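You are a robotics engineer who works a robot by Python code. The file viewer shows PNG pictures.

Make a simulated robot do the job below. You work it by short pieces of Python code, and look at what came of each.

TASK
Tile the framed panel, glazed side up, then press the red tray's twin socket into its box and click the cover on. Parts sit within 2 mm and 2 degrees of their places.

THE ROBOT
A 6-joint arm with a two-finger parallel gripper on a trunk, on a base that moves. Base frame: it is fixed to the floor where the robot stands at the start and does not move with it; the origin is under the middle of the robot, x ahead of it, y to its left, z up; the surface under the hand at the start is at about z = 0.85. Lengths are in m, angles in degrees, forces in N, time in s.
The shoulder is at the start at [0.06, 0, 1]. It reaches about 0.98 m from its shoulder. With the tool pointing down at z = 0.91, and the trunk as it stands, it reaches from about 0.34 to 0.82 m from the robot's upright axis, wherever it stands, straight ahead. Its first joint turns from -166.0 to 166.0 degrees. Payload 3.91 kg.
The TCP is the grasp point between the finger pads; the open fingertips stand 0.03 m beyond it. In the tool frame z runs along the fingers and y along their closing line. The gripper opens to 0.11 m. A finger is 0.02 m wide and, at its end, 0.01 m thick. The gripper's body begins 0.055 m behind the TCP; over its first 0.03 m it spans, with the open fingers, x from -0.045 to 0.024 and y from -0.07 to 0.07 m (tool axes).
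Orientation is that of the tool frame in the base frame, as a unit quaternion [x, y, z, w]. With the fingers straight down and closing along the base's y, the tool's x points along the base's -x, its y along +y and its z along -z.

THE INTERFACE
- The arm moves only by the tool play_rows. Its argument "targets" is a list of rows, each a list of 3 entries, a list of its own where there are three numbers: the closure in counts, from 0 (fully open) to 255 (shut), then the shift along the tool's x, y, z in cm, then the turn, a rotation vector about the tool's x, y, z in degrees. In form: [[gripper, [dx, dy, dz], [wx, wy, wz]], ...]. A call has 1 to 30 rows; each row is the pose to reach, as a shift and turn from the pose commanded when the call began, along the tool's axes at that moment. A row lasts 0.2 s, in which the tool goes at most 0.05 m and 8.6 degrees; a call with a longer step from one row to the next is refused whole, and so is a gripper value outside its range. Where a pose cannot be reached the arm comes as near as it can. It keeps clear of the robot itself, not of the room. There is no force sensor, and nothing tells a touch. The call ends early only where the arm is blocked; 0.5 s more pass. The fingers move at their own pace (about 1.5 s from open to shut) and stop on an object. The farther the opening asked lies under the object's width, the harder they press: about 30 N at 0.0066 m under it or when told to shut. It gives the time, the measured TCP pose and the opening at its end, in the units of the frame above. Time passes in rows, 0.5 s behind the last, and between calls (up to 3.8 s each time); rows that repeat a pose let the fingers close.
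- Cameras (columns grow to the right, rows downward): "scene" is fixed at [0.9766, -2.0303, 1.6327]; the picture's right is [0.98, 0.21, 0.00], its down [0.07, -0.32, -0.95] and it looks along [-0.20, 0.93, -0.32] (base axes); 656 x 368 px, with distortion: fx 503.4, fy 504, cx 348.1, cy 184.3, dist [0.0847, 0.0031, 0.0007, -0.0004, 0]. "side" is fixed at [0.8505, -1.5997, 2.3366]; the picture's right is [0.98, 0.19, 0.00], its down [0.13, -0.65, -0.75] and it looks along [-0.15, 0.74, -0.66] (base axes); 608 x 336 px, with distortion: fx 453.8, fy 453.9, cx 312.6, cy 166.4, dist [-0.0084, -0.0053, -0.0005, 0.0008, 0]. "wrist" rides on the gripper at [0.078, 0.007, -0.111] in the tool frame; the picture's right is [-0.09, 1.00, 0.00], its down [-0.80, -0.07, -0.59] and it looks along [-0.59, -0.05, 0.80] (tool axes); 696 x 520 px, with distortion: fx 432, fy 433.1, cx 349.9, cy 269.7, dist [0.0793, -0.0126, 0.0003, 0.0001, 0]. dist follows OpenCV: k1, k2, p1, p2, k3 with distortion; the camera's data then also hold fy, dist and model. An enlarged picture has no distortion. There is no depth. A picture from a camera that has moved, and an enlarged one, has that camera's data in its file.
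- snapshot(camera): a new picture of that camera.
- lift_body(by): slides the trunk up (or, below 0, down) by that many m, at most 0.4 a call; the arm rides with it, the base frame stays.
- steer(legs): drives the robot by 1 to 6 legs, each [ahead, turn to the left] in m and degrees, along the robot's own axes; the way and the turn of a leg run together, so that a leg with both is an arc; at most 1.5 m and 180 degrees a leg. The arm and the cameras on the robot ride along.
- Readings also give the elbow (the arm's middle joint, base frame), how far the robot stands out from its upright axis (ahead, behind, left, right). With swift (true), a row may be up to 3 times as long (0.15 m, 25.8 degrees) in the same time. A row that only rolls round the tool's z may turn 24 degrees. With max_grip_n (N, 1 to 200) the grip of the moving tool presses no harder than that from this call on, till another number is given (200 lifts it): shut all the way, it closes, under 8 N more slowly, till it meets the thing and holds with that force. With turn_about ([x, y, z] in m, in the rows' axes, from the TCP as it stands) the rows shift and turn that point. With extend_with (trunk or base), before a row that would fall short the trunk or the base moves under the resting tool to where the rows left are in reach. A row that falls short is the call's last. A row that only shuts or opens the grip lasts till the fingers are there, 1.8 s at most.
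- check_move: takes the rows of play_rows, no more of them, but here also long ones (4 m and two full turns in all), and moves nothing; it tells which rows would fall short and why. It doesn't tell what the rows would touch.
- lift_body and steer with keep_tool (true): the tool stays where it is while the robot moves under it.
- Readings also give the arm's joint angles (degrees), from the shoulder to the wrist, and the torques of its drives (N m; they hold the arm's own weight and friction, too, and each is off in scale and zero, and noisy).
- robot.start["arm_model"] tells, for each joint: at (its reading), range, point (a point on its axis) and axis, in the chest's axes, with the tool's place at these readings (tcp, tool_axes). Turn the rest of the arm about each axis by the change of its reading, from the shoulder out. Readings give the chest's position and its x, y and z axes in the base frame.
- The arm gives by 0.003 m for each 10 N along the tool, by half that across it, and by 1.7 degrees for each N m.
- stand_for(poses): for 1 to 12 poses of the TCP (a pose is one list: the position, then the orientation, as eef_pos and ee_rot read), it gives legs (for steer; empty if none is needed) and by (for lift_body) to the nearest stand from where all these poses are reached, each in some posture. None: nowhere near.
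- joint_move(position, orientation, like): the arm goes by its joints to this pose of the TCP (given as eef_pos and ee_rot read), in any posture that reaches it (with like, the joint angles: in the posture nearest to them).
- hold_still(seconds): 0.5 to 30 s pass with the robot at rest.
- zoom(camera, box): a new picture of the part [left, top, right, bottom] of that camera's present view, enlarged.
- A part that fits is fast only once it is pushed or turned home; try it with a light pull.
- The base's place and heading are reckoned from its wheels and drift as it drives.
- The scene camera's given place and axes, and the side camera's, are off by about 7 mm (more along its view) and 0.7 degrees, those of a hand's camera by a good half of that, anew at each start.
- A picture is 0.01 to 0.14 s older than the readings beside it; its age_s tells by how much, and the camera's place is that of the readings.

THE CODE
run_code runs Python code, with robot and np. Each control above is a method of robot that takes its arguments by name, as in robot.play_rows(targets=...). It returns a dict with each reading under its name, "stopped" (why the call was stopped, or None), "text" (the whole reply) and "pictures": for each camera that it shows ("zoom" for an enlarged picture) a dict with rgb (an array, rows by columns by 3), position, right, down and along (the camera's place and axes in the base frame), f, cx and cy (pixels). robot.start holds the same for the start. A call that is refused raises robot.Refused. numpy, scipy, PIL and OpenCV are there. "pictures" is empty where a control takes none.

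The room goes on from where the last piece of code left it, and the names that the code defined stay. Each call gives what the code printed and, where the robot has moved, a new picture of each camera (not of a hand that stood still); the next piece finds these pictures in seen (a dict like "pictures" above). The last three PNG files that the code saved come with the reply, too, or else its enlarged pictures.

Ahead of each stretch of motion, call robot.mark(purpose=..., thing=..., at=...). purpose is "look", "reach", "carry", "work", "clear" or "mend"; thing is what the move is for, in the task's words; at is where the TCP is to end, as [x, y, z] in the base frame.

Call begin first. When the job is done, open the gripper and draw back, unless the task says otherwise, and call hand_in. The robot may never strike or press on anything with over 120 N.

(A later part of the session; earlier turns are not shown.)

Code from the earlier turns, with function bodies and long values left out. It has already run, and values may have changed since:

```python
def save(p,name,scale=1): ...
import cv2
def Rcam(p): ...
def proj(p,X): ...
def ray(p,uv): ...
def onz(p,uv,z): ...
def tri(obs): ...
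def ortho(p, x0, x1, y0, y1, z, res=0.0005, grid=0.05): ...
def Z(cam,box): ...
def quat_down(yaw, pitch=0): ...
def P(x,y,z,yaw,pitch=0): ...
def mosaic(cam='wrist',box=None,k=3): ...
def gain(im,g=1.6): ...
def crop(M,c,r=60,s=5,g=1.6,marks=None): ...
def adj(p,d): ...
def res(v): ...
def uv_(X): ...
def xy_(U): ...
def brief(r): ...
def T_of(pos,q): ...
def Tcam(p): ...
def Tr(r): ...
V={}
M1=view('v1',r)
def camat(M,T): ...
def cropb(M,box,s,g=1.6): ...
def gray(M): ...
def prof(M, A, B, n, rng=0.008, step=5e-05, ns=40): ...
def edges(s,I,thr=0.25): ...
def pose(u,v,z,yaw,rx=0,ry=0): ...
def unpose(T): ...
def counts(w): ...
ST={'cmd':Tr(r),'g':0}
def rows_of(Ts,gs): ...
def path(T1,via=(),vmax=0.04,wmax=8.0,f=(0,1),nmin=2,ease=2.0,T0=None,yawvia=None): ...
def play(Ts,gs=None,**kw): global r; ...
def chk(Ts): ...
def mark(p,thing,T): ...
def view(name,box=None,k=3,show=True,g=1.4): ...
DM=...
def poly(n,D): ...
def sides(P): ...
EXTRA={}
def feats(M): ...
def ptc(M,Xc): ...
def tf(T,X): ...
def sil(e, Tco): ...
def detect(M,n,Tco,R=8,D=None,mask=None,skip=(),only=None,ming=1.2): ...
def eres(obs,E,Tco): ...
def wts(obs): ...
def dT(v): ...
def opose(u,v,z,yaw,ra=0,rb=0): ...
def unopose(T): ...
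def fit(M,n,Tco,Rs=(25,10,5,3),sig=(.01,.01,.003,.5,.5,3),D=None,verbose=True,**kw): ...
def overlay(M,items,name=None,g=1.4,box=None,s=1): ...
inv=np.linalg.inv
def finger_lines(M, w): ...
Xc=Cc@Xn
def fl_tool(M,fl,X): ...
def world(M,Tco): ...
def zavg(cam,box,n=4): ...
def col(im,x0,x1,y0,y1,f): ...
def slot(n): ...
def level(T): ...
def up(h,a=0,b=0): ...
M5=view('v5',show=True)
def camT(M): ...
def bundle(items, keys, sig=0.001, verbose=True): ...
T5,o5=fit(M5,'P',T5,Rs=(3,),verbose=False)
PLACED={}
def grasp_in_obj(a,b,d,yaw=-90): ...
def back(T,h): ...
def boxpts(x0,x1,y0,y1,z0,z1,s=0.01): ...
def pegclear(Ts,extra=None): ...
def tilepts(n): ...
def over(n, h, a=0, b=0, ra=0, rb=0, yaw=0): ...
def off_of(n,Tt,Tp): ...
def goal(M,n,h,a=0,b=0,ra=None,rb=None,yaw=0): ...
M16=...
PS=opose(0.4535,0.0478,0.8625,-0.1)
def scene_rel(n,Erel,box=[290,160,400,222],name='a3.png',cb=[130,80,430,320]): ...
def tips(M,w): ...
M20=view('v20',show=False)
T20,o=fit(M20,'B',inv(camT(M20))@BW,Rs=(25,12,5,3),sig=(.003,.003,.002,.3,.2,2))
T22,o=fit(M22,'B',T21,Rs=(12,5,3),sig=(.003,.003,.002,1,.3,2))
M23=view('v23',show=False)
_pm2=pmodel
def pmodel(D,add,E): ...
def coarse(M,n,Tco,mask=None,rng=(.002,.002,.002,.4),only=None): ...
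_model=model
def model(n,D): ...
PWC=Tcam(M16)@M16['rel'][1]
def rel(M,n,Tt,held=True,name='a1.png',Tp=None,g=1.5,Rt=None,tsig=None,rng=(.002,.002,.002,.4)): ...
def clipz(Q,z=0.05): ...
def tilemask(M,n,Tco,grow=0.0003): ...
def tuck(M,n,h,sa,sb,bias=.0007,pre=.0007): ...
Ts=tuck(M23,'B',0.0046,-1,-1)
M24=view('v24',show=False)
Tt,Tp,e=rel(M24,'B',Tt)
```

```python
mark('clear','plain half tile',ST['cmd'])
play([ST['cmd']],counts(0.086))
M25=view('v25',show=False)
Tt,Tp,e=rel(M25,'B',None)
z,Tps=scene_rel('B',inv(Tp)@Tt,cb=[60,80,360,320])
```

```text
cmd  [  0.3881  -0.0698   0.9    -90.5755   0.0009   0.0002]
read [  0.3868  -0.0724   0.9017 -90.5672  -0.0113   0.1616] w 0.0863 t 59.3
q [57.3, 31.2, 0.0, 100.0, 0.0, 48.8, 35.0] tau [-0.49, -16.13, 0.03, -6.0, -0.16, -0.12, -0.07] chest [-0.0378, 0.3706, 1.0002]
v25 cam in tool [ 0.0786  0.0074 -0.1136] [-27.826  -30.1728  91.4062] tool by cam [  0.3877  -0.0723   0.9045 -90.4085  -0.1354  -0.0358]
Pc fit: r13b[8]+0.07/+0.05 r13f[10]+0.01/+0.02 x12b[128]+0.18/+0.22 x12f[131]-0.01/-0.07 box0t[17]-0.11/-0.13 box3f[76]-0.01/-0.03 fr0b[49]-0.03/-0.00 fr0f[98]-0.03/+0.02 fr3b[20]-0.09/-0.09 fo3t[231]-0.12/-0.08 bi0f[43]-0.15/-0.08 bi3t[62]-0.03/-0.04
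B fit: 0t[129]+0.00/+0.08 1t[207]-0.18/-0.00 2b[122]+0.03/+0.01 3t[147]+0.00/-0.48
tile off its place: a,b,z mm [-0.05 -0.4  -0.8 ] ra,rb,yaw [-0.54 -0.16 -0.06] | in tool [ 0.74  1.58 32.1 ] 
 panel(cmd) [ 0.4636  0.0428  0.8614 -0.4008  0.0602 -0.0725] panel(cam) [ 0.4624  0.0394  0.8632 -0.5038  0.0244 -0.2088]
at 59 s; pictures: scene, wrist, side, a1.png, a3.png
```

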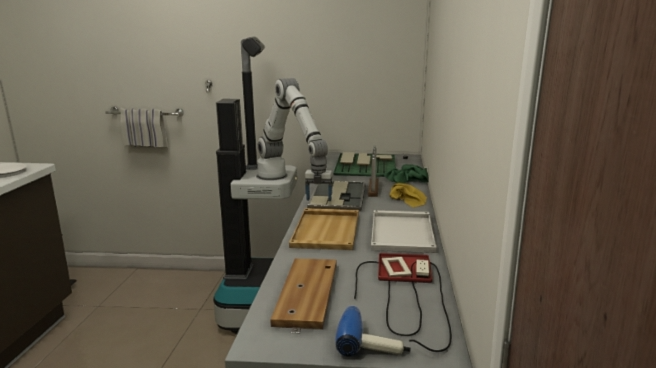

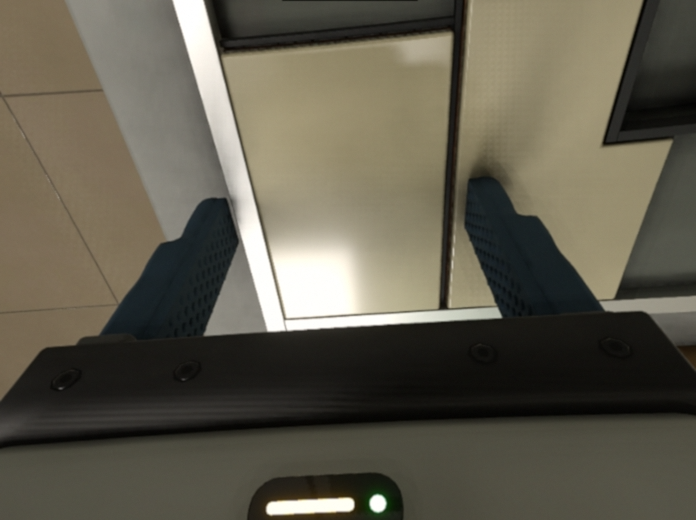

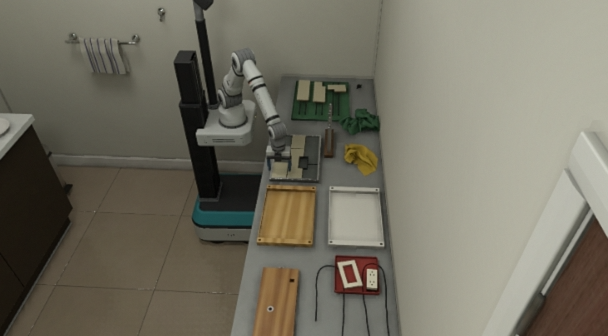

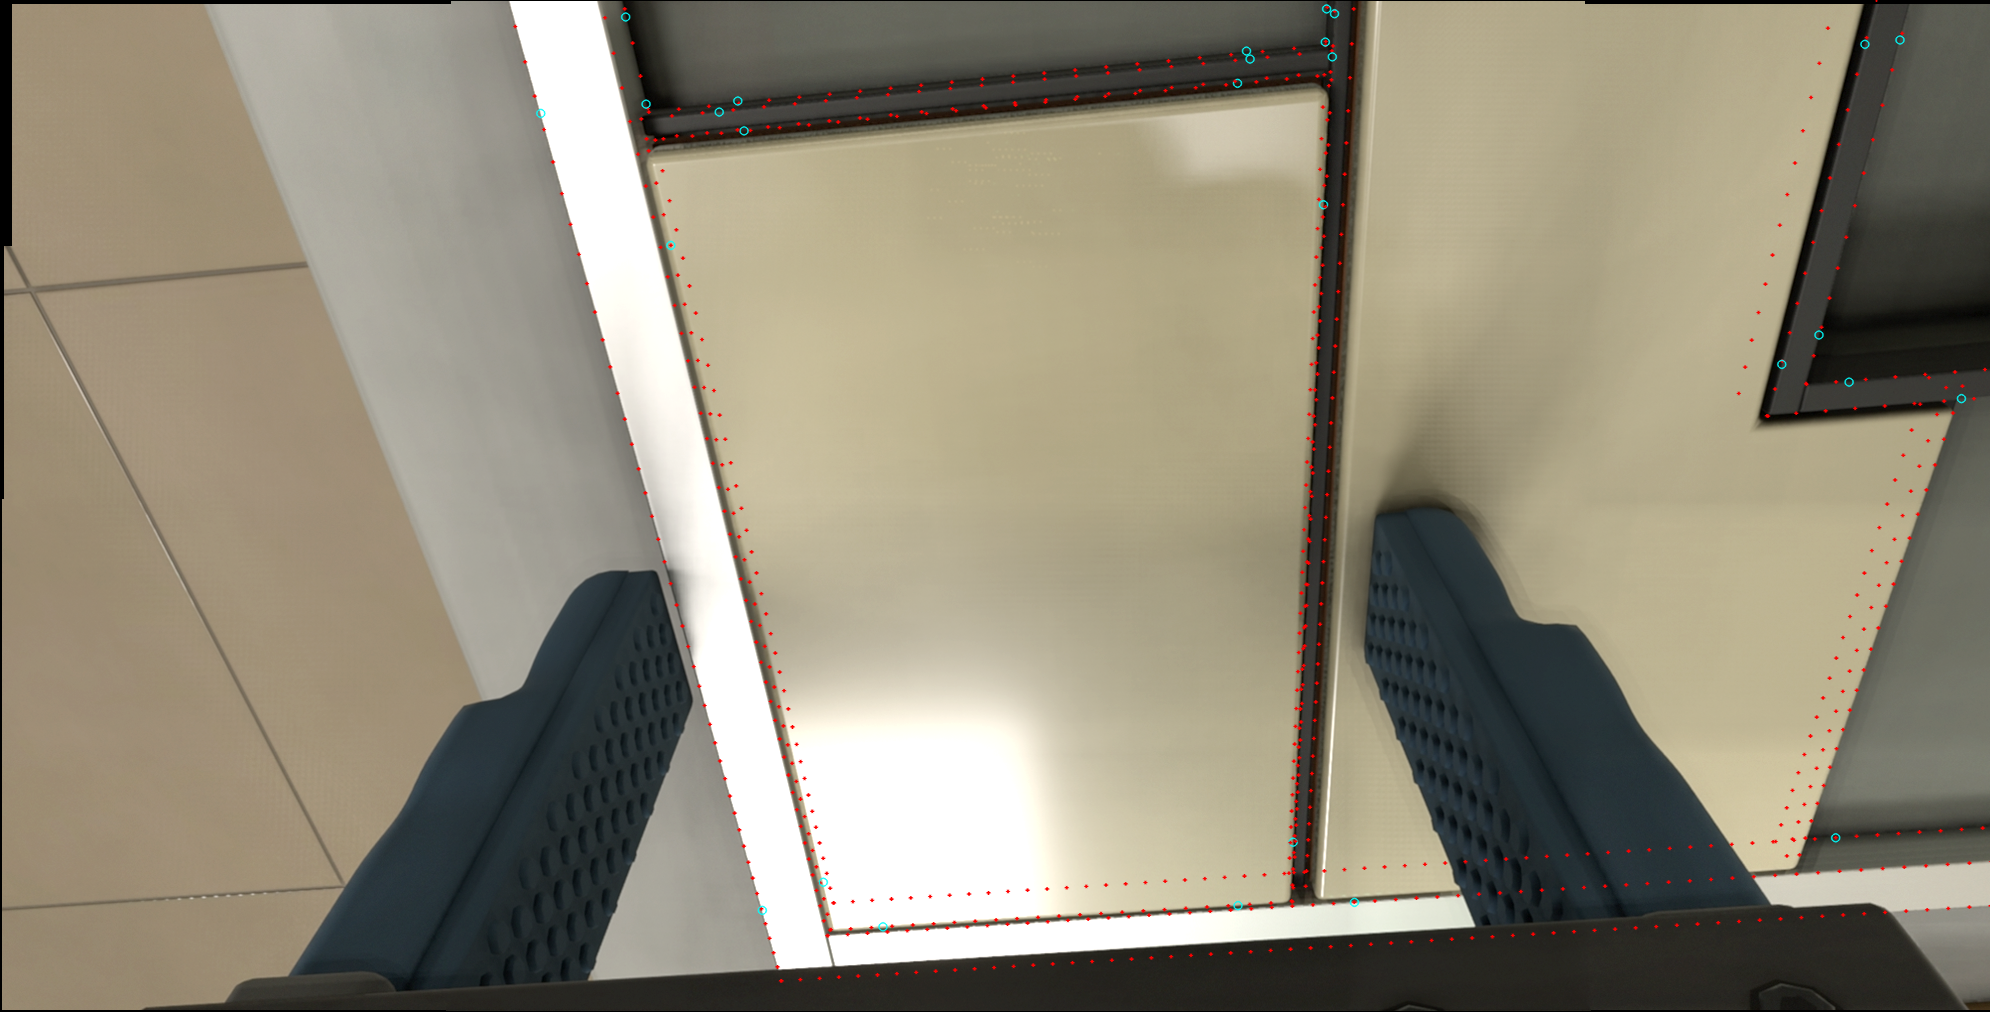

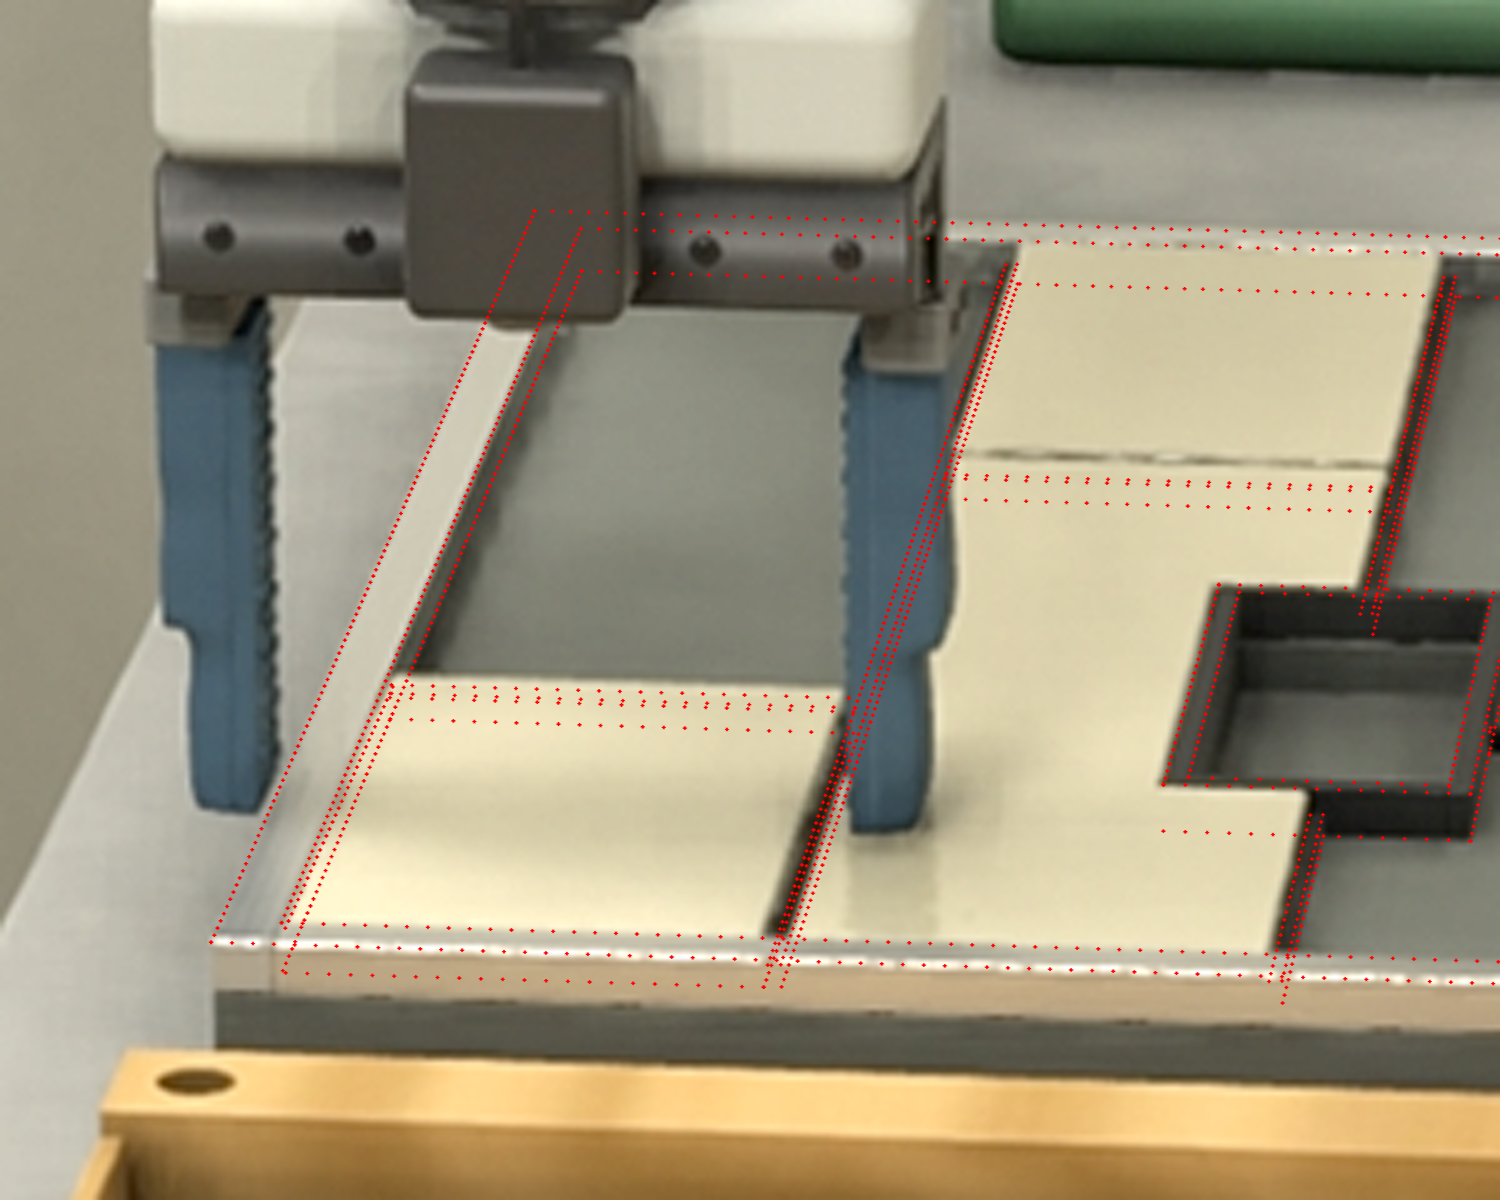

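```python
PLACED['B']=slot('B')@up(0,-0.0002,-0.0003)
# long tiles on the tray, from the first view of it, on one level plane
TA1,oa=fit(M1,'A',inv(Tcam(M1))@opose(0.4623,0.666,0.873,0.06),Rs=(6,3),sig=(.003,.003,.002,.05,.05,1))
TD1,od=fit(M1,'D',inv(Tcam(M1))@opose(0.5591,0.6492,0.873,179.66),Rs=(6,3),sig=(.003,.003,.002,.05,.05,1))
print(unopose(Tcam(M1)@TA1),unopose(Tcam(M1)@TD1)); AD=inv(TA1)@TD1
AW=opose(0.4627,0.6677,0.8741,0.35)
Tg=AW@grasp_in_obj(0,0,0.0032); p=unpose(Tg); p0=unpose(ST['cmd'])
Ts=path(Tg,via=[(p0[0],p0[1],p0[2]+0.055),(p[0],p[1],p[2]+0.075)],vmax=0.047,ease=3)
print(len(Ts),pegclear(Ts).min())
mark('reach','long plain tile',Tg)
play(Ts)
M26=view('v26',show=False)
def fit_with(M,n,Tn,m,NM,Rs=(25,12,5,3),sig=(.003,.003,.002,.2,.2,2)):
    # fit tile n together with a neighbour m that lies at NM in n's frame
    def ex(D,add,E):
        E=dict(_model(n,D))
        for k,e in _model(m,D).items(): E[(m,)+k]=(tf(NM,e[0]),tf(NM,e[1]),NM[:3,:3]@e[2])+e[3:]
        return E
    EXTRA['pair']=ex
    return fit(M,'pair',Tn,Rs=Rs,sig=sig)
T26,o=fit_with(M26,'A',inv(camT(M26))@AW,'D',AD); print(unopose(world(M26,T26)),'in tool',tf(Xc@T26,[0,0,0]))
overlay(M26,[('pair',T26,o)],'a1.png')
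```

```text
A fit: 0t[129]-0.00/-0.03 1t[381]+0.05/+0.10 2t[54]-0.02/-0.01 3b[431]+0.05/+0.07
D fit: 0t[84]+0.04/+0.04 1b[431]+0.15/+0.06 2t[128]+0.00/-0.13 3t[329]+0.07/+0.09 4t[33]-0.24/-0.25 5t[91]+0.02/+0.01
[ 0.4624  0.666   0.8728  0.0292 -0.0011 -0.0177] [  0.5592   0.6492   0.8728 179.5283  -0.0089   0.0211]
20 129.0
cmd  [  0.4627   0.6677   0.9009 -89.65     0.       0.    ]
read [  0.4636   0.6658   0.9007 -89.9956   0.099   -0.2364] w 0.0863 t 63.9
q [-35.4, 24.6, 0.0, 111.9, -0.1, 43.6, 127.3] tau [0.06, -14.71, 0.21, -5.59, 0.05, -0.14, -0.16] chest [-0.0376, 0.3707, 1.0001]
v26 cam in tool [ 0.0778  0.0068 -0.1129] [-27.5708 -29.9276  91.5411] tool by cam [  0.4638   0.6658   0.9024 -89.9104  -0.0566  -0.111 ]
pair fit: 1t[234]-0.11/+0.01 3t[236]+0.02/-0.05 D1b[134]-0.01/-0.02 D3t[54]-0.01/+0.02
[ 0.4611  0.6672  0.8742  0.5996  0.197  -0.2339] in tool [-0.0004 -0.0016  0.0267]
at 64 s; pictures: scene, wrist, side, a1.png
```

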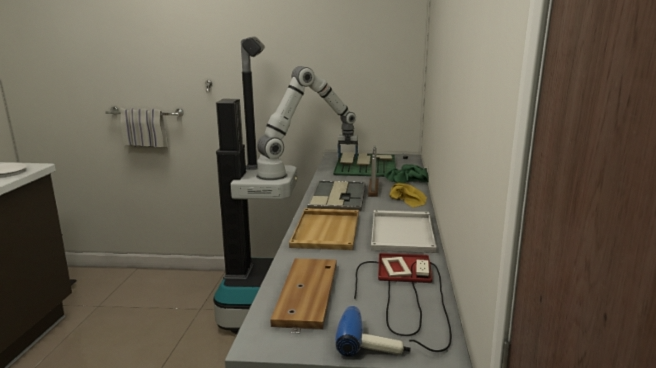

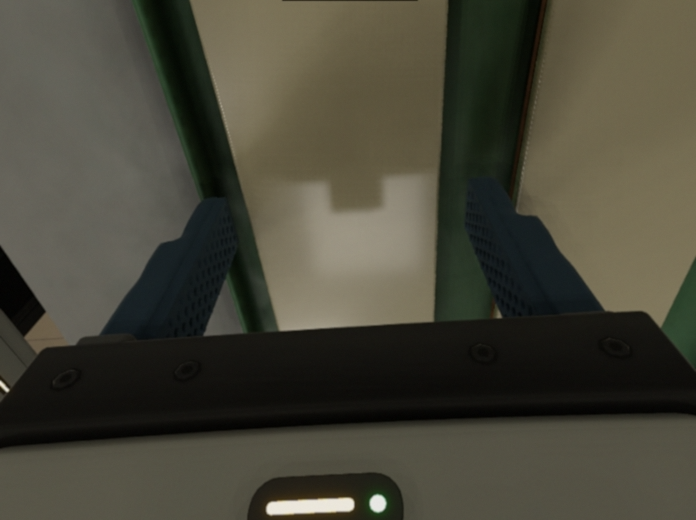

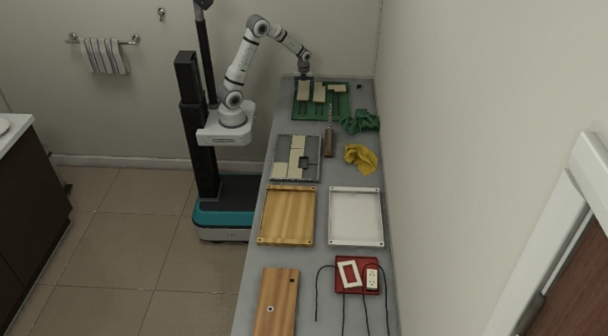

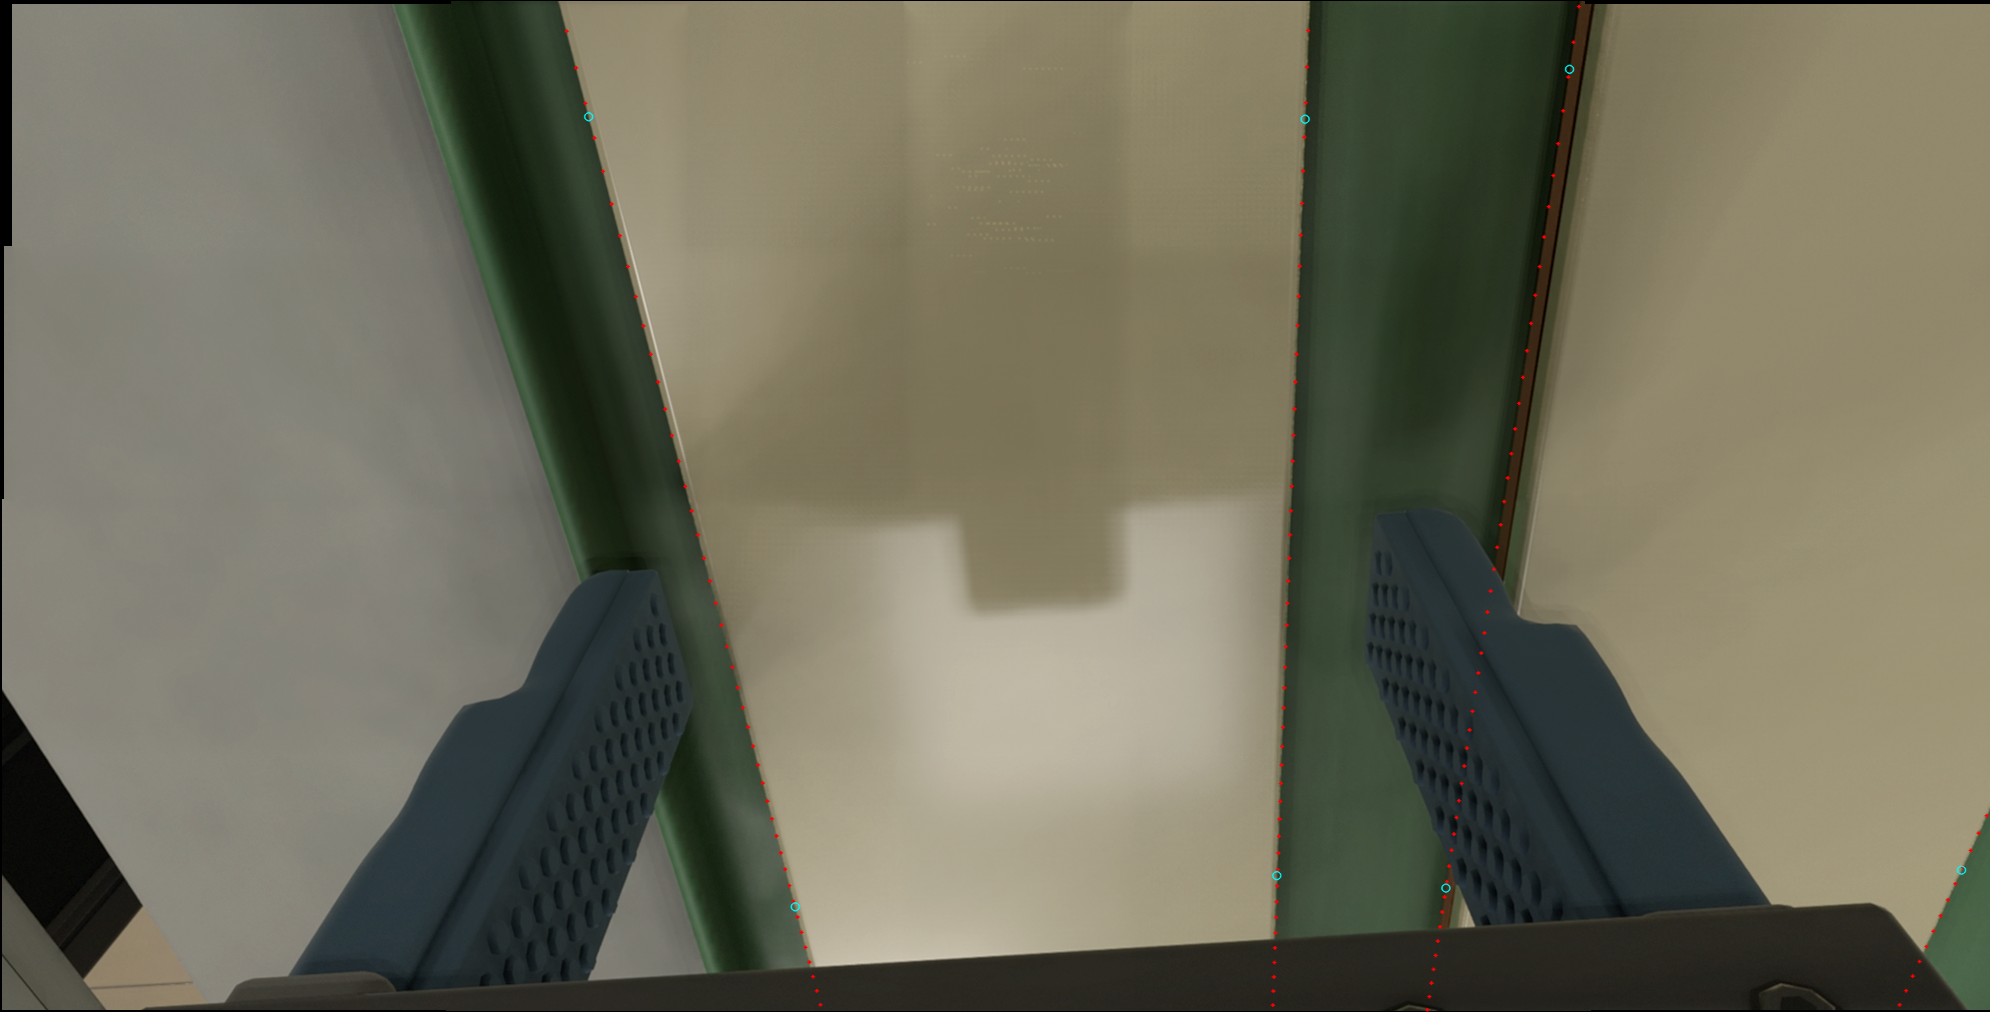

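```python
print('by camera poses',tf(Xc@inv(Tcam(M26))@Tcam(M1)@TA1,[0,0,0]),' B for comparison',tf(Xc@inv(Tcam(M20))@opose(0.4663,0.4683,0.873,0),[0,0,0]),tf(Xc@T20,[0,0,0]))
T=ST['cmd']@dT([0,-0.0013,0,0,0,0])
play([T,T,T],[ST['g'],counts(0.063),counts(0.063)])
M27=view('v27',show=False)
T27,o=fit(M27,'A',inv(camT(M27))@world(M26,T26),Rs=(15,6,3),sig=(.003,.00001,.002,.2,.05,2)); print(unopose(world(M27,T27)),'in tool',tf(Xc@T27,[0,0,0]))
print('by camera poses',tf(Xc@inv(Tcam(M27))@Tcam(M1)@TA1,[0,0,0]))
zs=zavg('side',[262,66,363,122],3); save(cropb(zs,[100,20,400,300],4,1.7),'a1.png')
```

```text
by camera poses [ 0.0009 -0.0004  0.0268]  B for comparison [0.0008 0.0005 0.025 ] [0.0001 0.0002 0.0256]
cmd  [  0.4614   0.6677   0.9009 -89.65     0.       0.    ]
read [  0.462    0.6661   0.8991 -89.6724   0.0871  -0.0745] w 0.0693 t 65.1
q [-35.4, 24.5, 0.0, 112.1, -0.1, 43.5, 127.1] tau [-0.1, -14.45, 0.09, -5.59, -0.1, -0.23, -0.14] chest [-0.0377, 0.3706, 1.0002]
v27 cam in tool [ 0.0792  0.007  -0.1148] [-27.7398 -30.1783  91.47  ] tool by cam [  0.4623   0.6671   0.9031 -89.5821  -0.0019  -0.2146]
A fit: 1t[198]-0.02/+0.02 3t[204]+0.02/-0.01
[ 0.4615  0.6672  0.8744  0.3944  0.2891 -0.2331] in tool [-0.0004  0.0001  0.0265]
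by camera poses [-0.0003  0.0011  0.0275]
at 65 s; pictures: scene, wrist, side, a1.png
```

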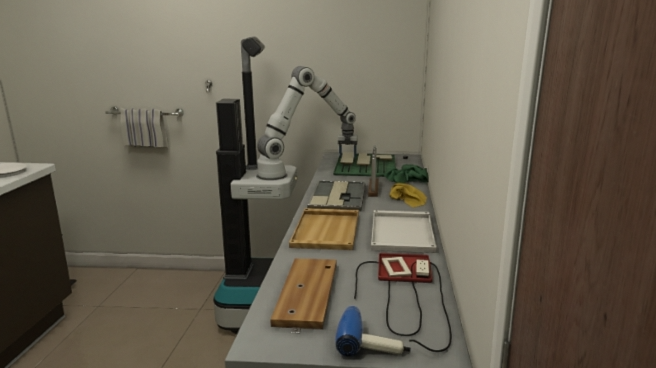

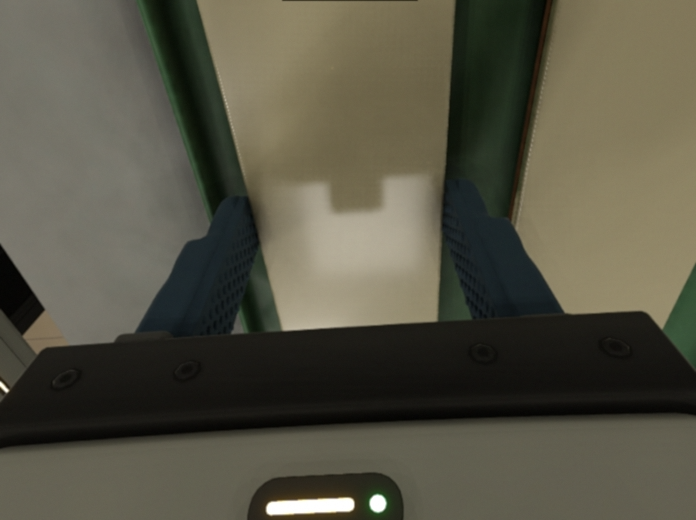

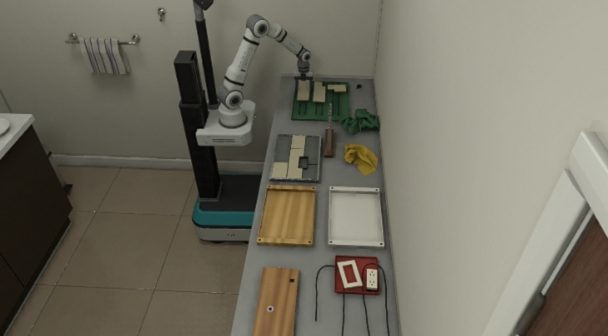

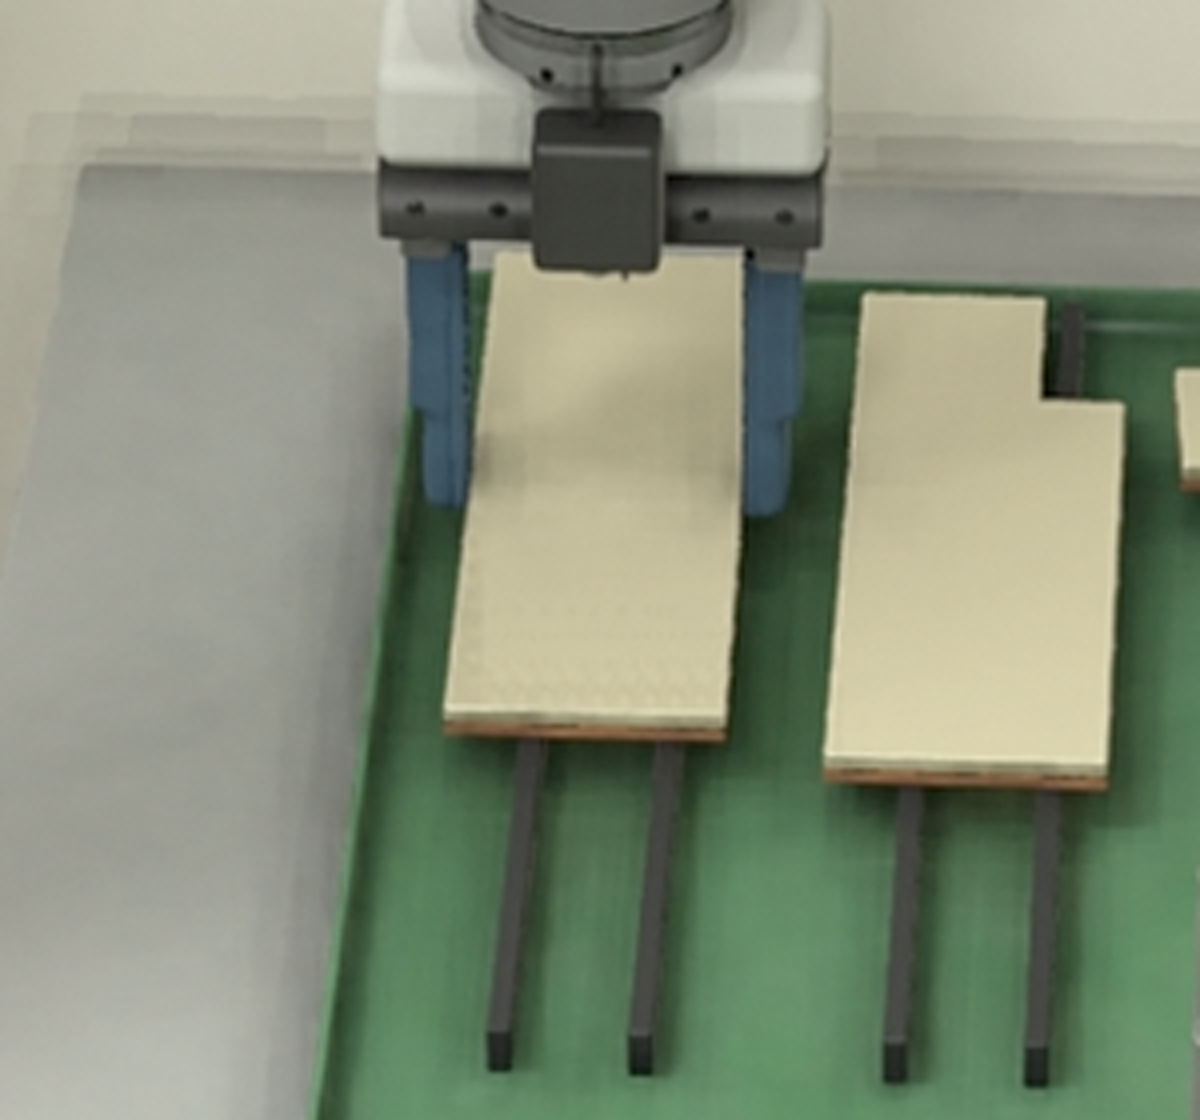

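```python
G=inv(ST['cmd'])@level(world(M27,T27))
PW=opose(0.4634,0.0424,0.8618,-0.32)
T=PW@over('A',0.0108,0.0005,-0.0012)@inv(G); p=unpose(T); p0=unpose(ST['cmd']); print(p)
Ts=path(pose(p0[0],p0[1],p0[2]+0.006,p0[3]),nmin=2,ease=1.5,vmax=.004)[:]
Ts=Ts[:0]+path(T,via=[(p0[0],p0[1],p0[2]+0.012),(p0[0]-0.001,p0[1]-0.01,p0[2]+0.034),(p[0]+0.003,p[1]+0.02,p[2]+0.03)],vmax=0.035,ease=4)
print(np.array([unpose(t)[:3] for t in Ts]).T,pegclear(Ts).min())
mark('carry','long plain tile',PW@over('A',0.005)@inv(G))
play(Ts)
M28=view('v28',show=False)
Tt,Tp,e=rel(M28,'A',T27)
```

```text
[  0.3911   0.098    0.9066 -90.3644   0.       0.    ]
[[0.4614 0.4612 0.4594 0.4559 0.4519 0.4478 0.4438 0.4397 0.4357 0.4316 0.4276 0.4235 0.4195 0.4154 0.4113 0.4073 0.4032 0.3991 0.3955 0.393  0.3915 0.3911]
 [0.6675 0.6652 0.65   0.6212 0.5883 0.5553 0.5223 0.4893 0.4563 0.4234 0.3904 0.3574 0.3244 0.2914 0.2584 0.2255 0.1925 0.1598 0.1313 0.1116 0.1008 0.098 ]
 [0.9051 0.9173 0.9279 0.9308 0.9325 0.9336 0.9344 0.935  0.9353 0.9356 0.9358 0.9358 0.9355 0.9349 0.9339 0.9324 0.93   0.9265 0.9216 0.9157 0.9097 0.9066]] 138.0
cmd  [  0.3911   0.098    0.9066 -90.3644   0.       0.    ]
read [  0.3916   0.0957   0.9057 -90.5672  -0.0638  -0.2481] w 0.0693 t 69.9
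q [43.6, 16.9, 0.0, 123.3, -0.2, 39.7, 49.1] tau [-0.65, -12.61, 0.31, -6.08, -0.11, -0.09, -0.03] chest [-0.0376, 0.3705, 1.0001]
v28 cam in tool [ 0.0783  0.0074 -0.1148] [-27.4797 -30.1718  91.5021] tool by cam [  0.3919   0.096    0.9095 -90.529   -0.0118  -0.2131]
A* fit: 1t[189]-0.00/+0.02 3t[212]-0.00/+0.01
Pc fit: box2b[33]+0.09/+0.09 box2f[70]-0.06/-0.12 fo3t[186]+0.00/-0.00 bi2t[62]+0.04/-0.05
tile off its place: a,b,z mm [ 0.96 -2.42  9.39] ra,rb,yaw [-0.02 -0.18 -0.27] | in tool [-0.44  0.07 26.49] 
 panel(cmd) [ 0.4632  0.044   0.863  -0.057   0.3114 -0.0567] panel(cam) [ 0.4625  0.0406  0.8633 -0.4914  0.0983 -0.0684]
at 70 s; pictures: scene, wrist, side, a1.png
```

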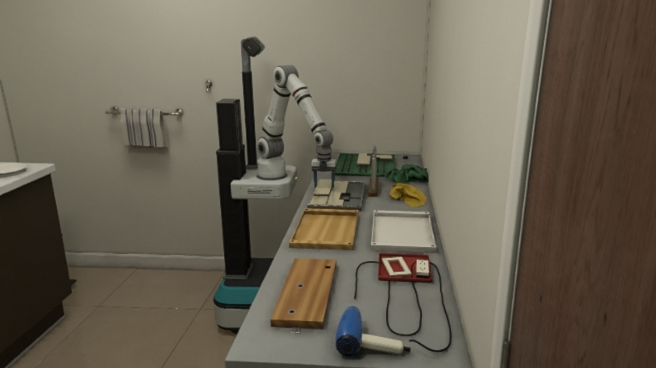

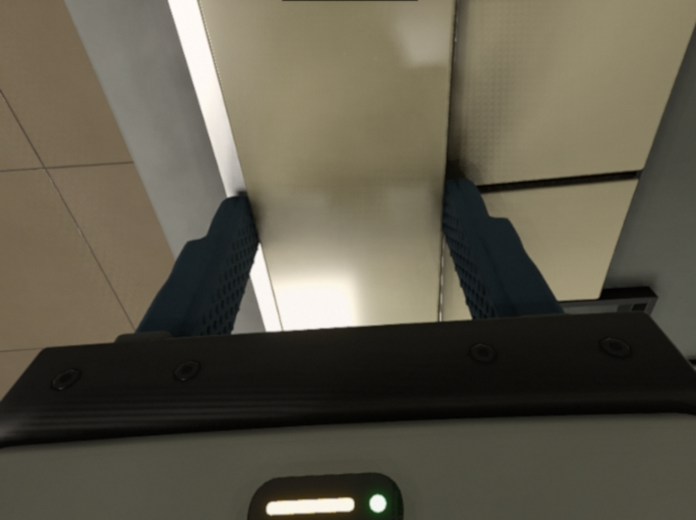

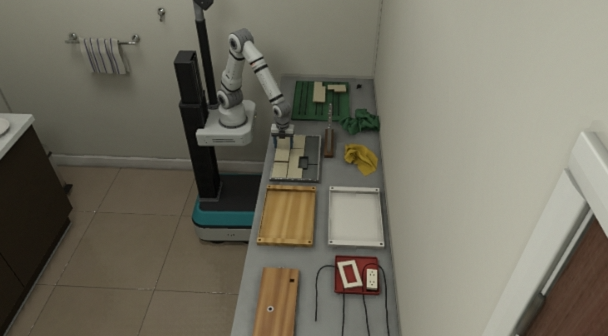

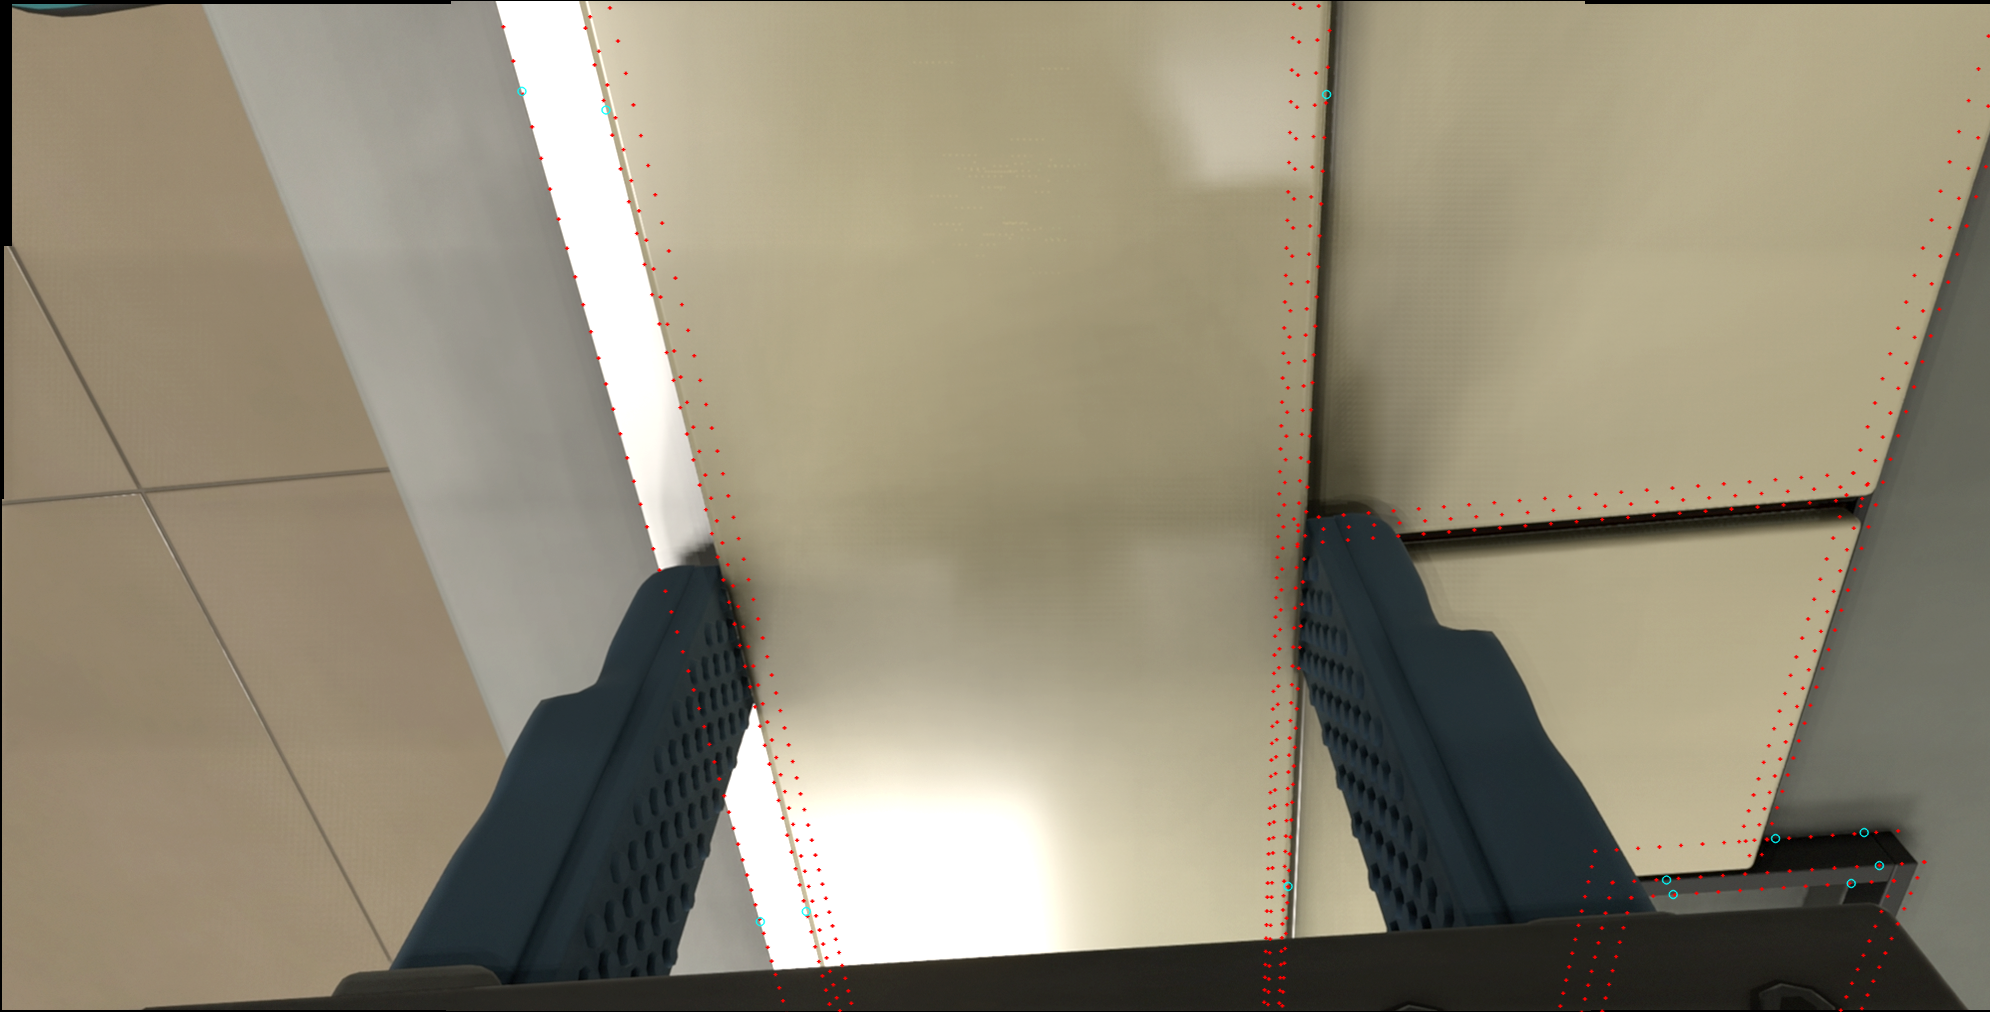

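```python
_detect=detect
def detect(M,n,Tco,R=8,D=None,mask=None,skip=(),only=None,ming=1.2):
    if isinstance(mask,tuple):
        f=only or (lambda k:True)
        return _detect(M,n,Tco,R,D,mask[0],skip,lambda k:f(k) and k[0][0]!='T',ming)+_detect(M,n,Tco,R,D,mask[1],skip,lambda k:f(k) and k[0][0]=='T',ming)
    return _detect(M,n,Tco,R,D,mask,skip,only,ming)
def ptmodel(D,add,E):
    E=pmodel(D,add,E)
    for k,S in PLACED.items():
        for key,e in _model(k,D).items():
            if key[1]=='t': E[('T'+k,)+key]=(tf(S,e[0]),tf(S,e[1]),S[:3,:3]@e[2],e[3],e[4],'g',-1)
    return E
EXTRA['PT']=ptmodel
def rel(M,n,Tt,held=True,name='a1.png',Tp=None,g=1.5,Rt=None,tsig=None,rng=(.002,.002,.002,.4),skip=()):
    if Tp is None: Tp=inv(Tcam(M))@PWC
    if Tt is None: Tt=Tp@slot(n); held=False
    if held: Tt,ot=fit(M,n+'*',Tt,Rs=Rt or (2.5,2),sig=tsig or (.0001,.0001,.0002,.1,.05,.05))
    m1=tilemask(M,n,Tt,0.0001 if held else 0.0004); m=m1.copy()
    for k,S in PLACED.items(): m|=tilemask(M,k,Tp@S,-0.0025)
    c=np.eye(4); c[:3,3]=slot(n)[:3,3]*[1,1,0]
    EXTRA['Pc']=lambda D,add,E:{k:(e[0]-c[:3,3],e[1]-c[:3,3])+e[2:] for k,e in ptmodel(D,add,E).items()}
    Tpc=coarse(M,'Pc',Tp@c,m,rng); Tp=Tpc@inv(c)
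    m=m1.copy()
    for k,S in PLACED.items(): m|=tilemask(M,k,Tp@S,-0.0003)
    Tpc,op=fit(M,'Pc',Tpc,Rs=(4,2.5),sig=(.001,.001,.001,.12,.12,.3),mask=(m,m1),skip=skip); Tp=Tpc@inv(c)
    if not held: Tt,ot=fit(M,n,Tp@slot(n),Rs=Rt or (10,5,3),sig=tsig or (.001,.001,.002,.5,.2,.5))
    e=off_of(n,Tt,Tp)
    print('tile off its place: a,b,z mm',e[:3].round(2),'ra,rb,yaw',e[3:].round(2),'| in tool',((Xc@Tt)[:3,3]*1000).round(2),'\n panel(cmd)',unopose(world(M,Tp)),'panel(cam)',unopose(Tcam(M)@Tp))
    if name: overlay(M,[(n,Tt,ot),('PT',Tp,op)],name,g=g)
    M['rel']=(Tt,Tp,e); M['obs']=(ot,op); return Tt,Tp,e
PLACED['C']=slot('C')@dT([0.00045,-0.0002,0,0,0,np.radians(0.06)]); PLACED['E']=slot('E')@up(0,0.00005,0.0001)
Tt,Tp,e=rel(M28,'A',T27)
def side_rel(n,Erel,box=[250,125,351,181],name='a3.png',cb=[130,20,430,320],cam='side'):
    z=zavg(cam,box,3); z['rgb']=z['rgb'].astype(np.uint8)
    Tp_=inv(Tcam(z))@PS; m1=tilemask(z,n,Tp_@Erel,0.001); m=m1.copy()
    for k,S in PLACED.items(): m|=tilemask(z,k,Tp_@S,0.0005)
    Tp_,op=fit(z,'PT',Tp_,Rs=(3,2,1.5),sig=(.003,.003,.0002,.02,.05,.2),mask=(m,m1),verbose=True,only=lambda k:k[0] in('fo','fr','box','bi','x3','TC','TE','TB'))
    ot=detect(z,n,Tp_@Erel,2); print(cam,[(o['key'],q.round(2)) for o,q in zip(ot,eres(ot,model(n,DM),Tp_@Erel).reshape(-1,2)*1000)])
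    overlay(z,[(n,Tp_@Erel,ot),('PT',Tp_,op)],name,box=cb,s=4.5,g=1.7)
    return z,Tp_
z,Tps=side_rel('A',inv(Tp)@Tt)
```

```text
A* fit: 1t[189]-0.00/+0.02 3t[212]-0.00/+0.01
Pc fit: box2b[33]+0.13/+0.13 box2f[75]-0.06/-0.11 fo3t[186]-0.01/-0.02 bi2t[62]+0.04/-0.05 TC0t[110]-0.03/-0.02 TC1t[93]-0.07/+0.00 TE4t[26]+0.07/+0.08 TE5t[105]+0.01/+0.01
tile off its place: a,b,z mm [ 1.33 -1.7  10.33] ra,rb,yaw [ 0.14 -0.13 -0.33] | in tool [-0.44  0.07 26.49] 
 panel(cmd) [ 0.4629  0.0434  0.8623 -0.0039  0.1503 -0.1051] panel(cam) [ 0.4622  0.0399  0.8626 -0.4382 -0.0628 -0.1166]
PT fit: x30b[86]-0.04/+0.02 x30f[84]-0.74/-0.80 x32t[84]-0.41/-0.42 box0b[37]-0.02/-0.12 box0f[37]+0.01/-0.01 box1f[135]-0.67/-0.81 box2t[35]+0.10/+0.13 fr0t[133]+0.08/-0.06 fr1t[656]-0.04/-0.07 fr2f[136]+0.19/+0.13 fo2t[289]+0.29/+0.40 fo3t[450]+0.37/+0.31 bi0t[31]+0.26/+0.15 bi1t[156]-0.05/+0.04 bi2f[21]-0.25/+0.10 fo0f[116]+0.28/+0.54 fo1f[692]+0.13/+0.45 TC2t[121]-0.55/-0.34 TE2t[32]-0.12/+0.02 TE6t[121]-0.01/-0.02 TE7t[216]+0.16/-0.01 TB3t[206]-0.14/-0.13
side [((0, 'b'), array([-0.49, -0.37])), ((1, 'b'), array([0.39, 0.45])), ((3, 't'), array([0.14, 0.08]))]
at 70 s; pictures: a1.png, a3.png
```

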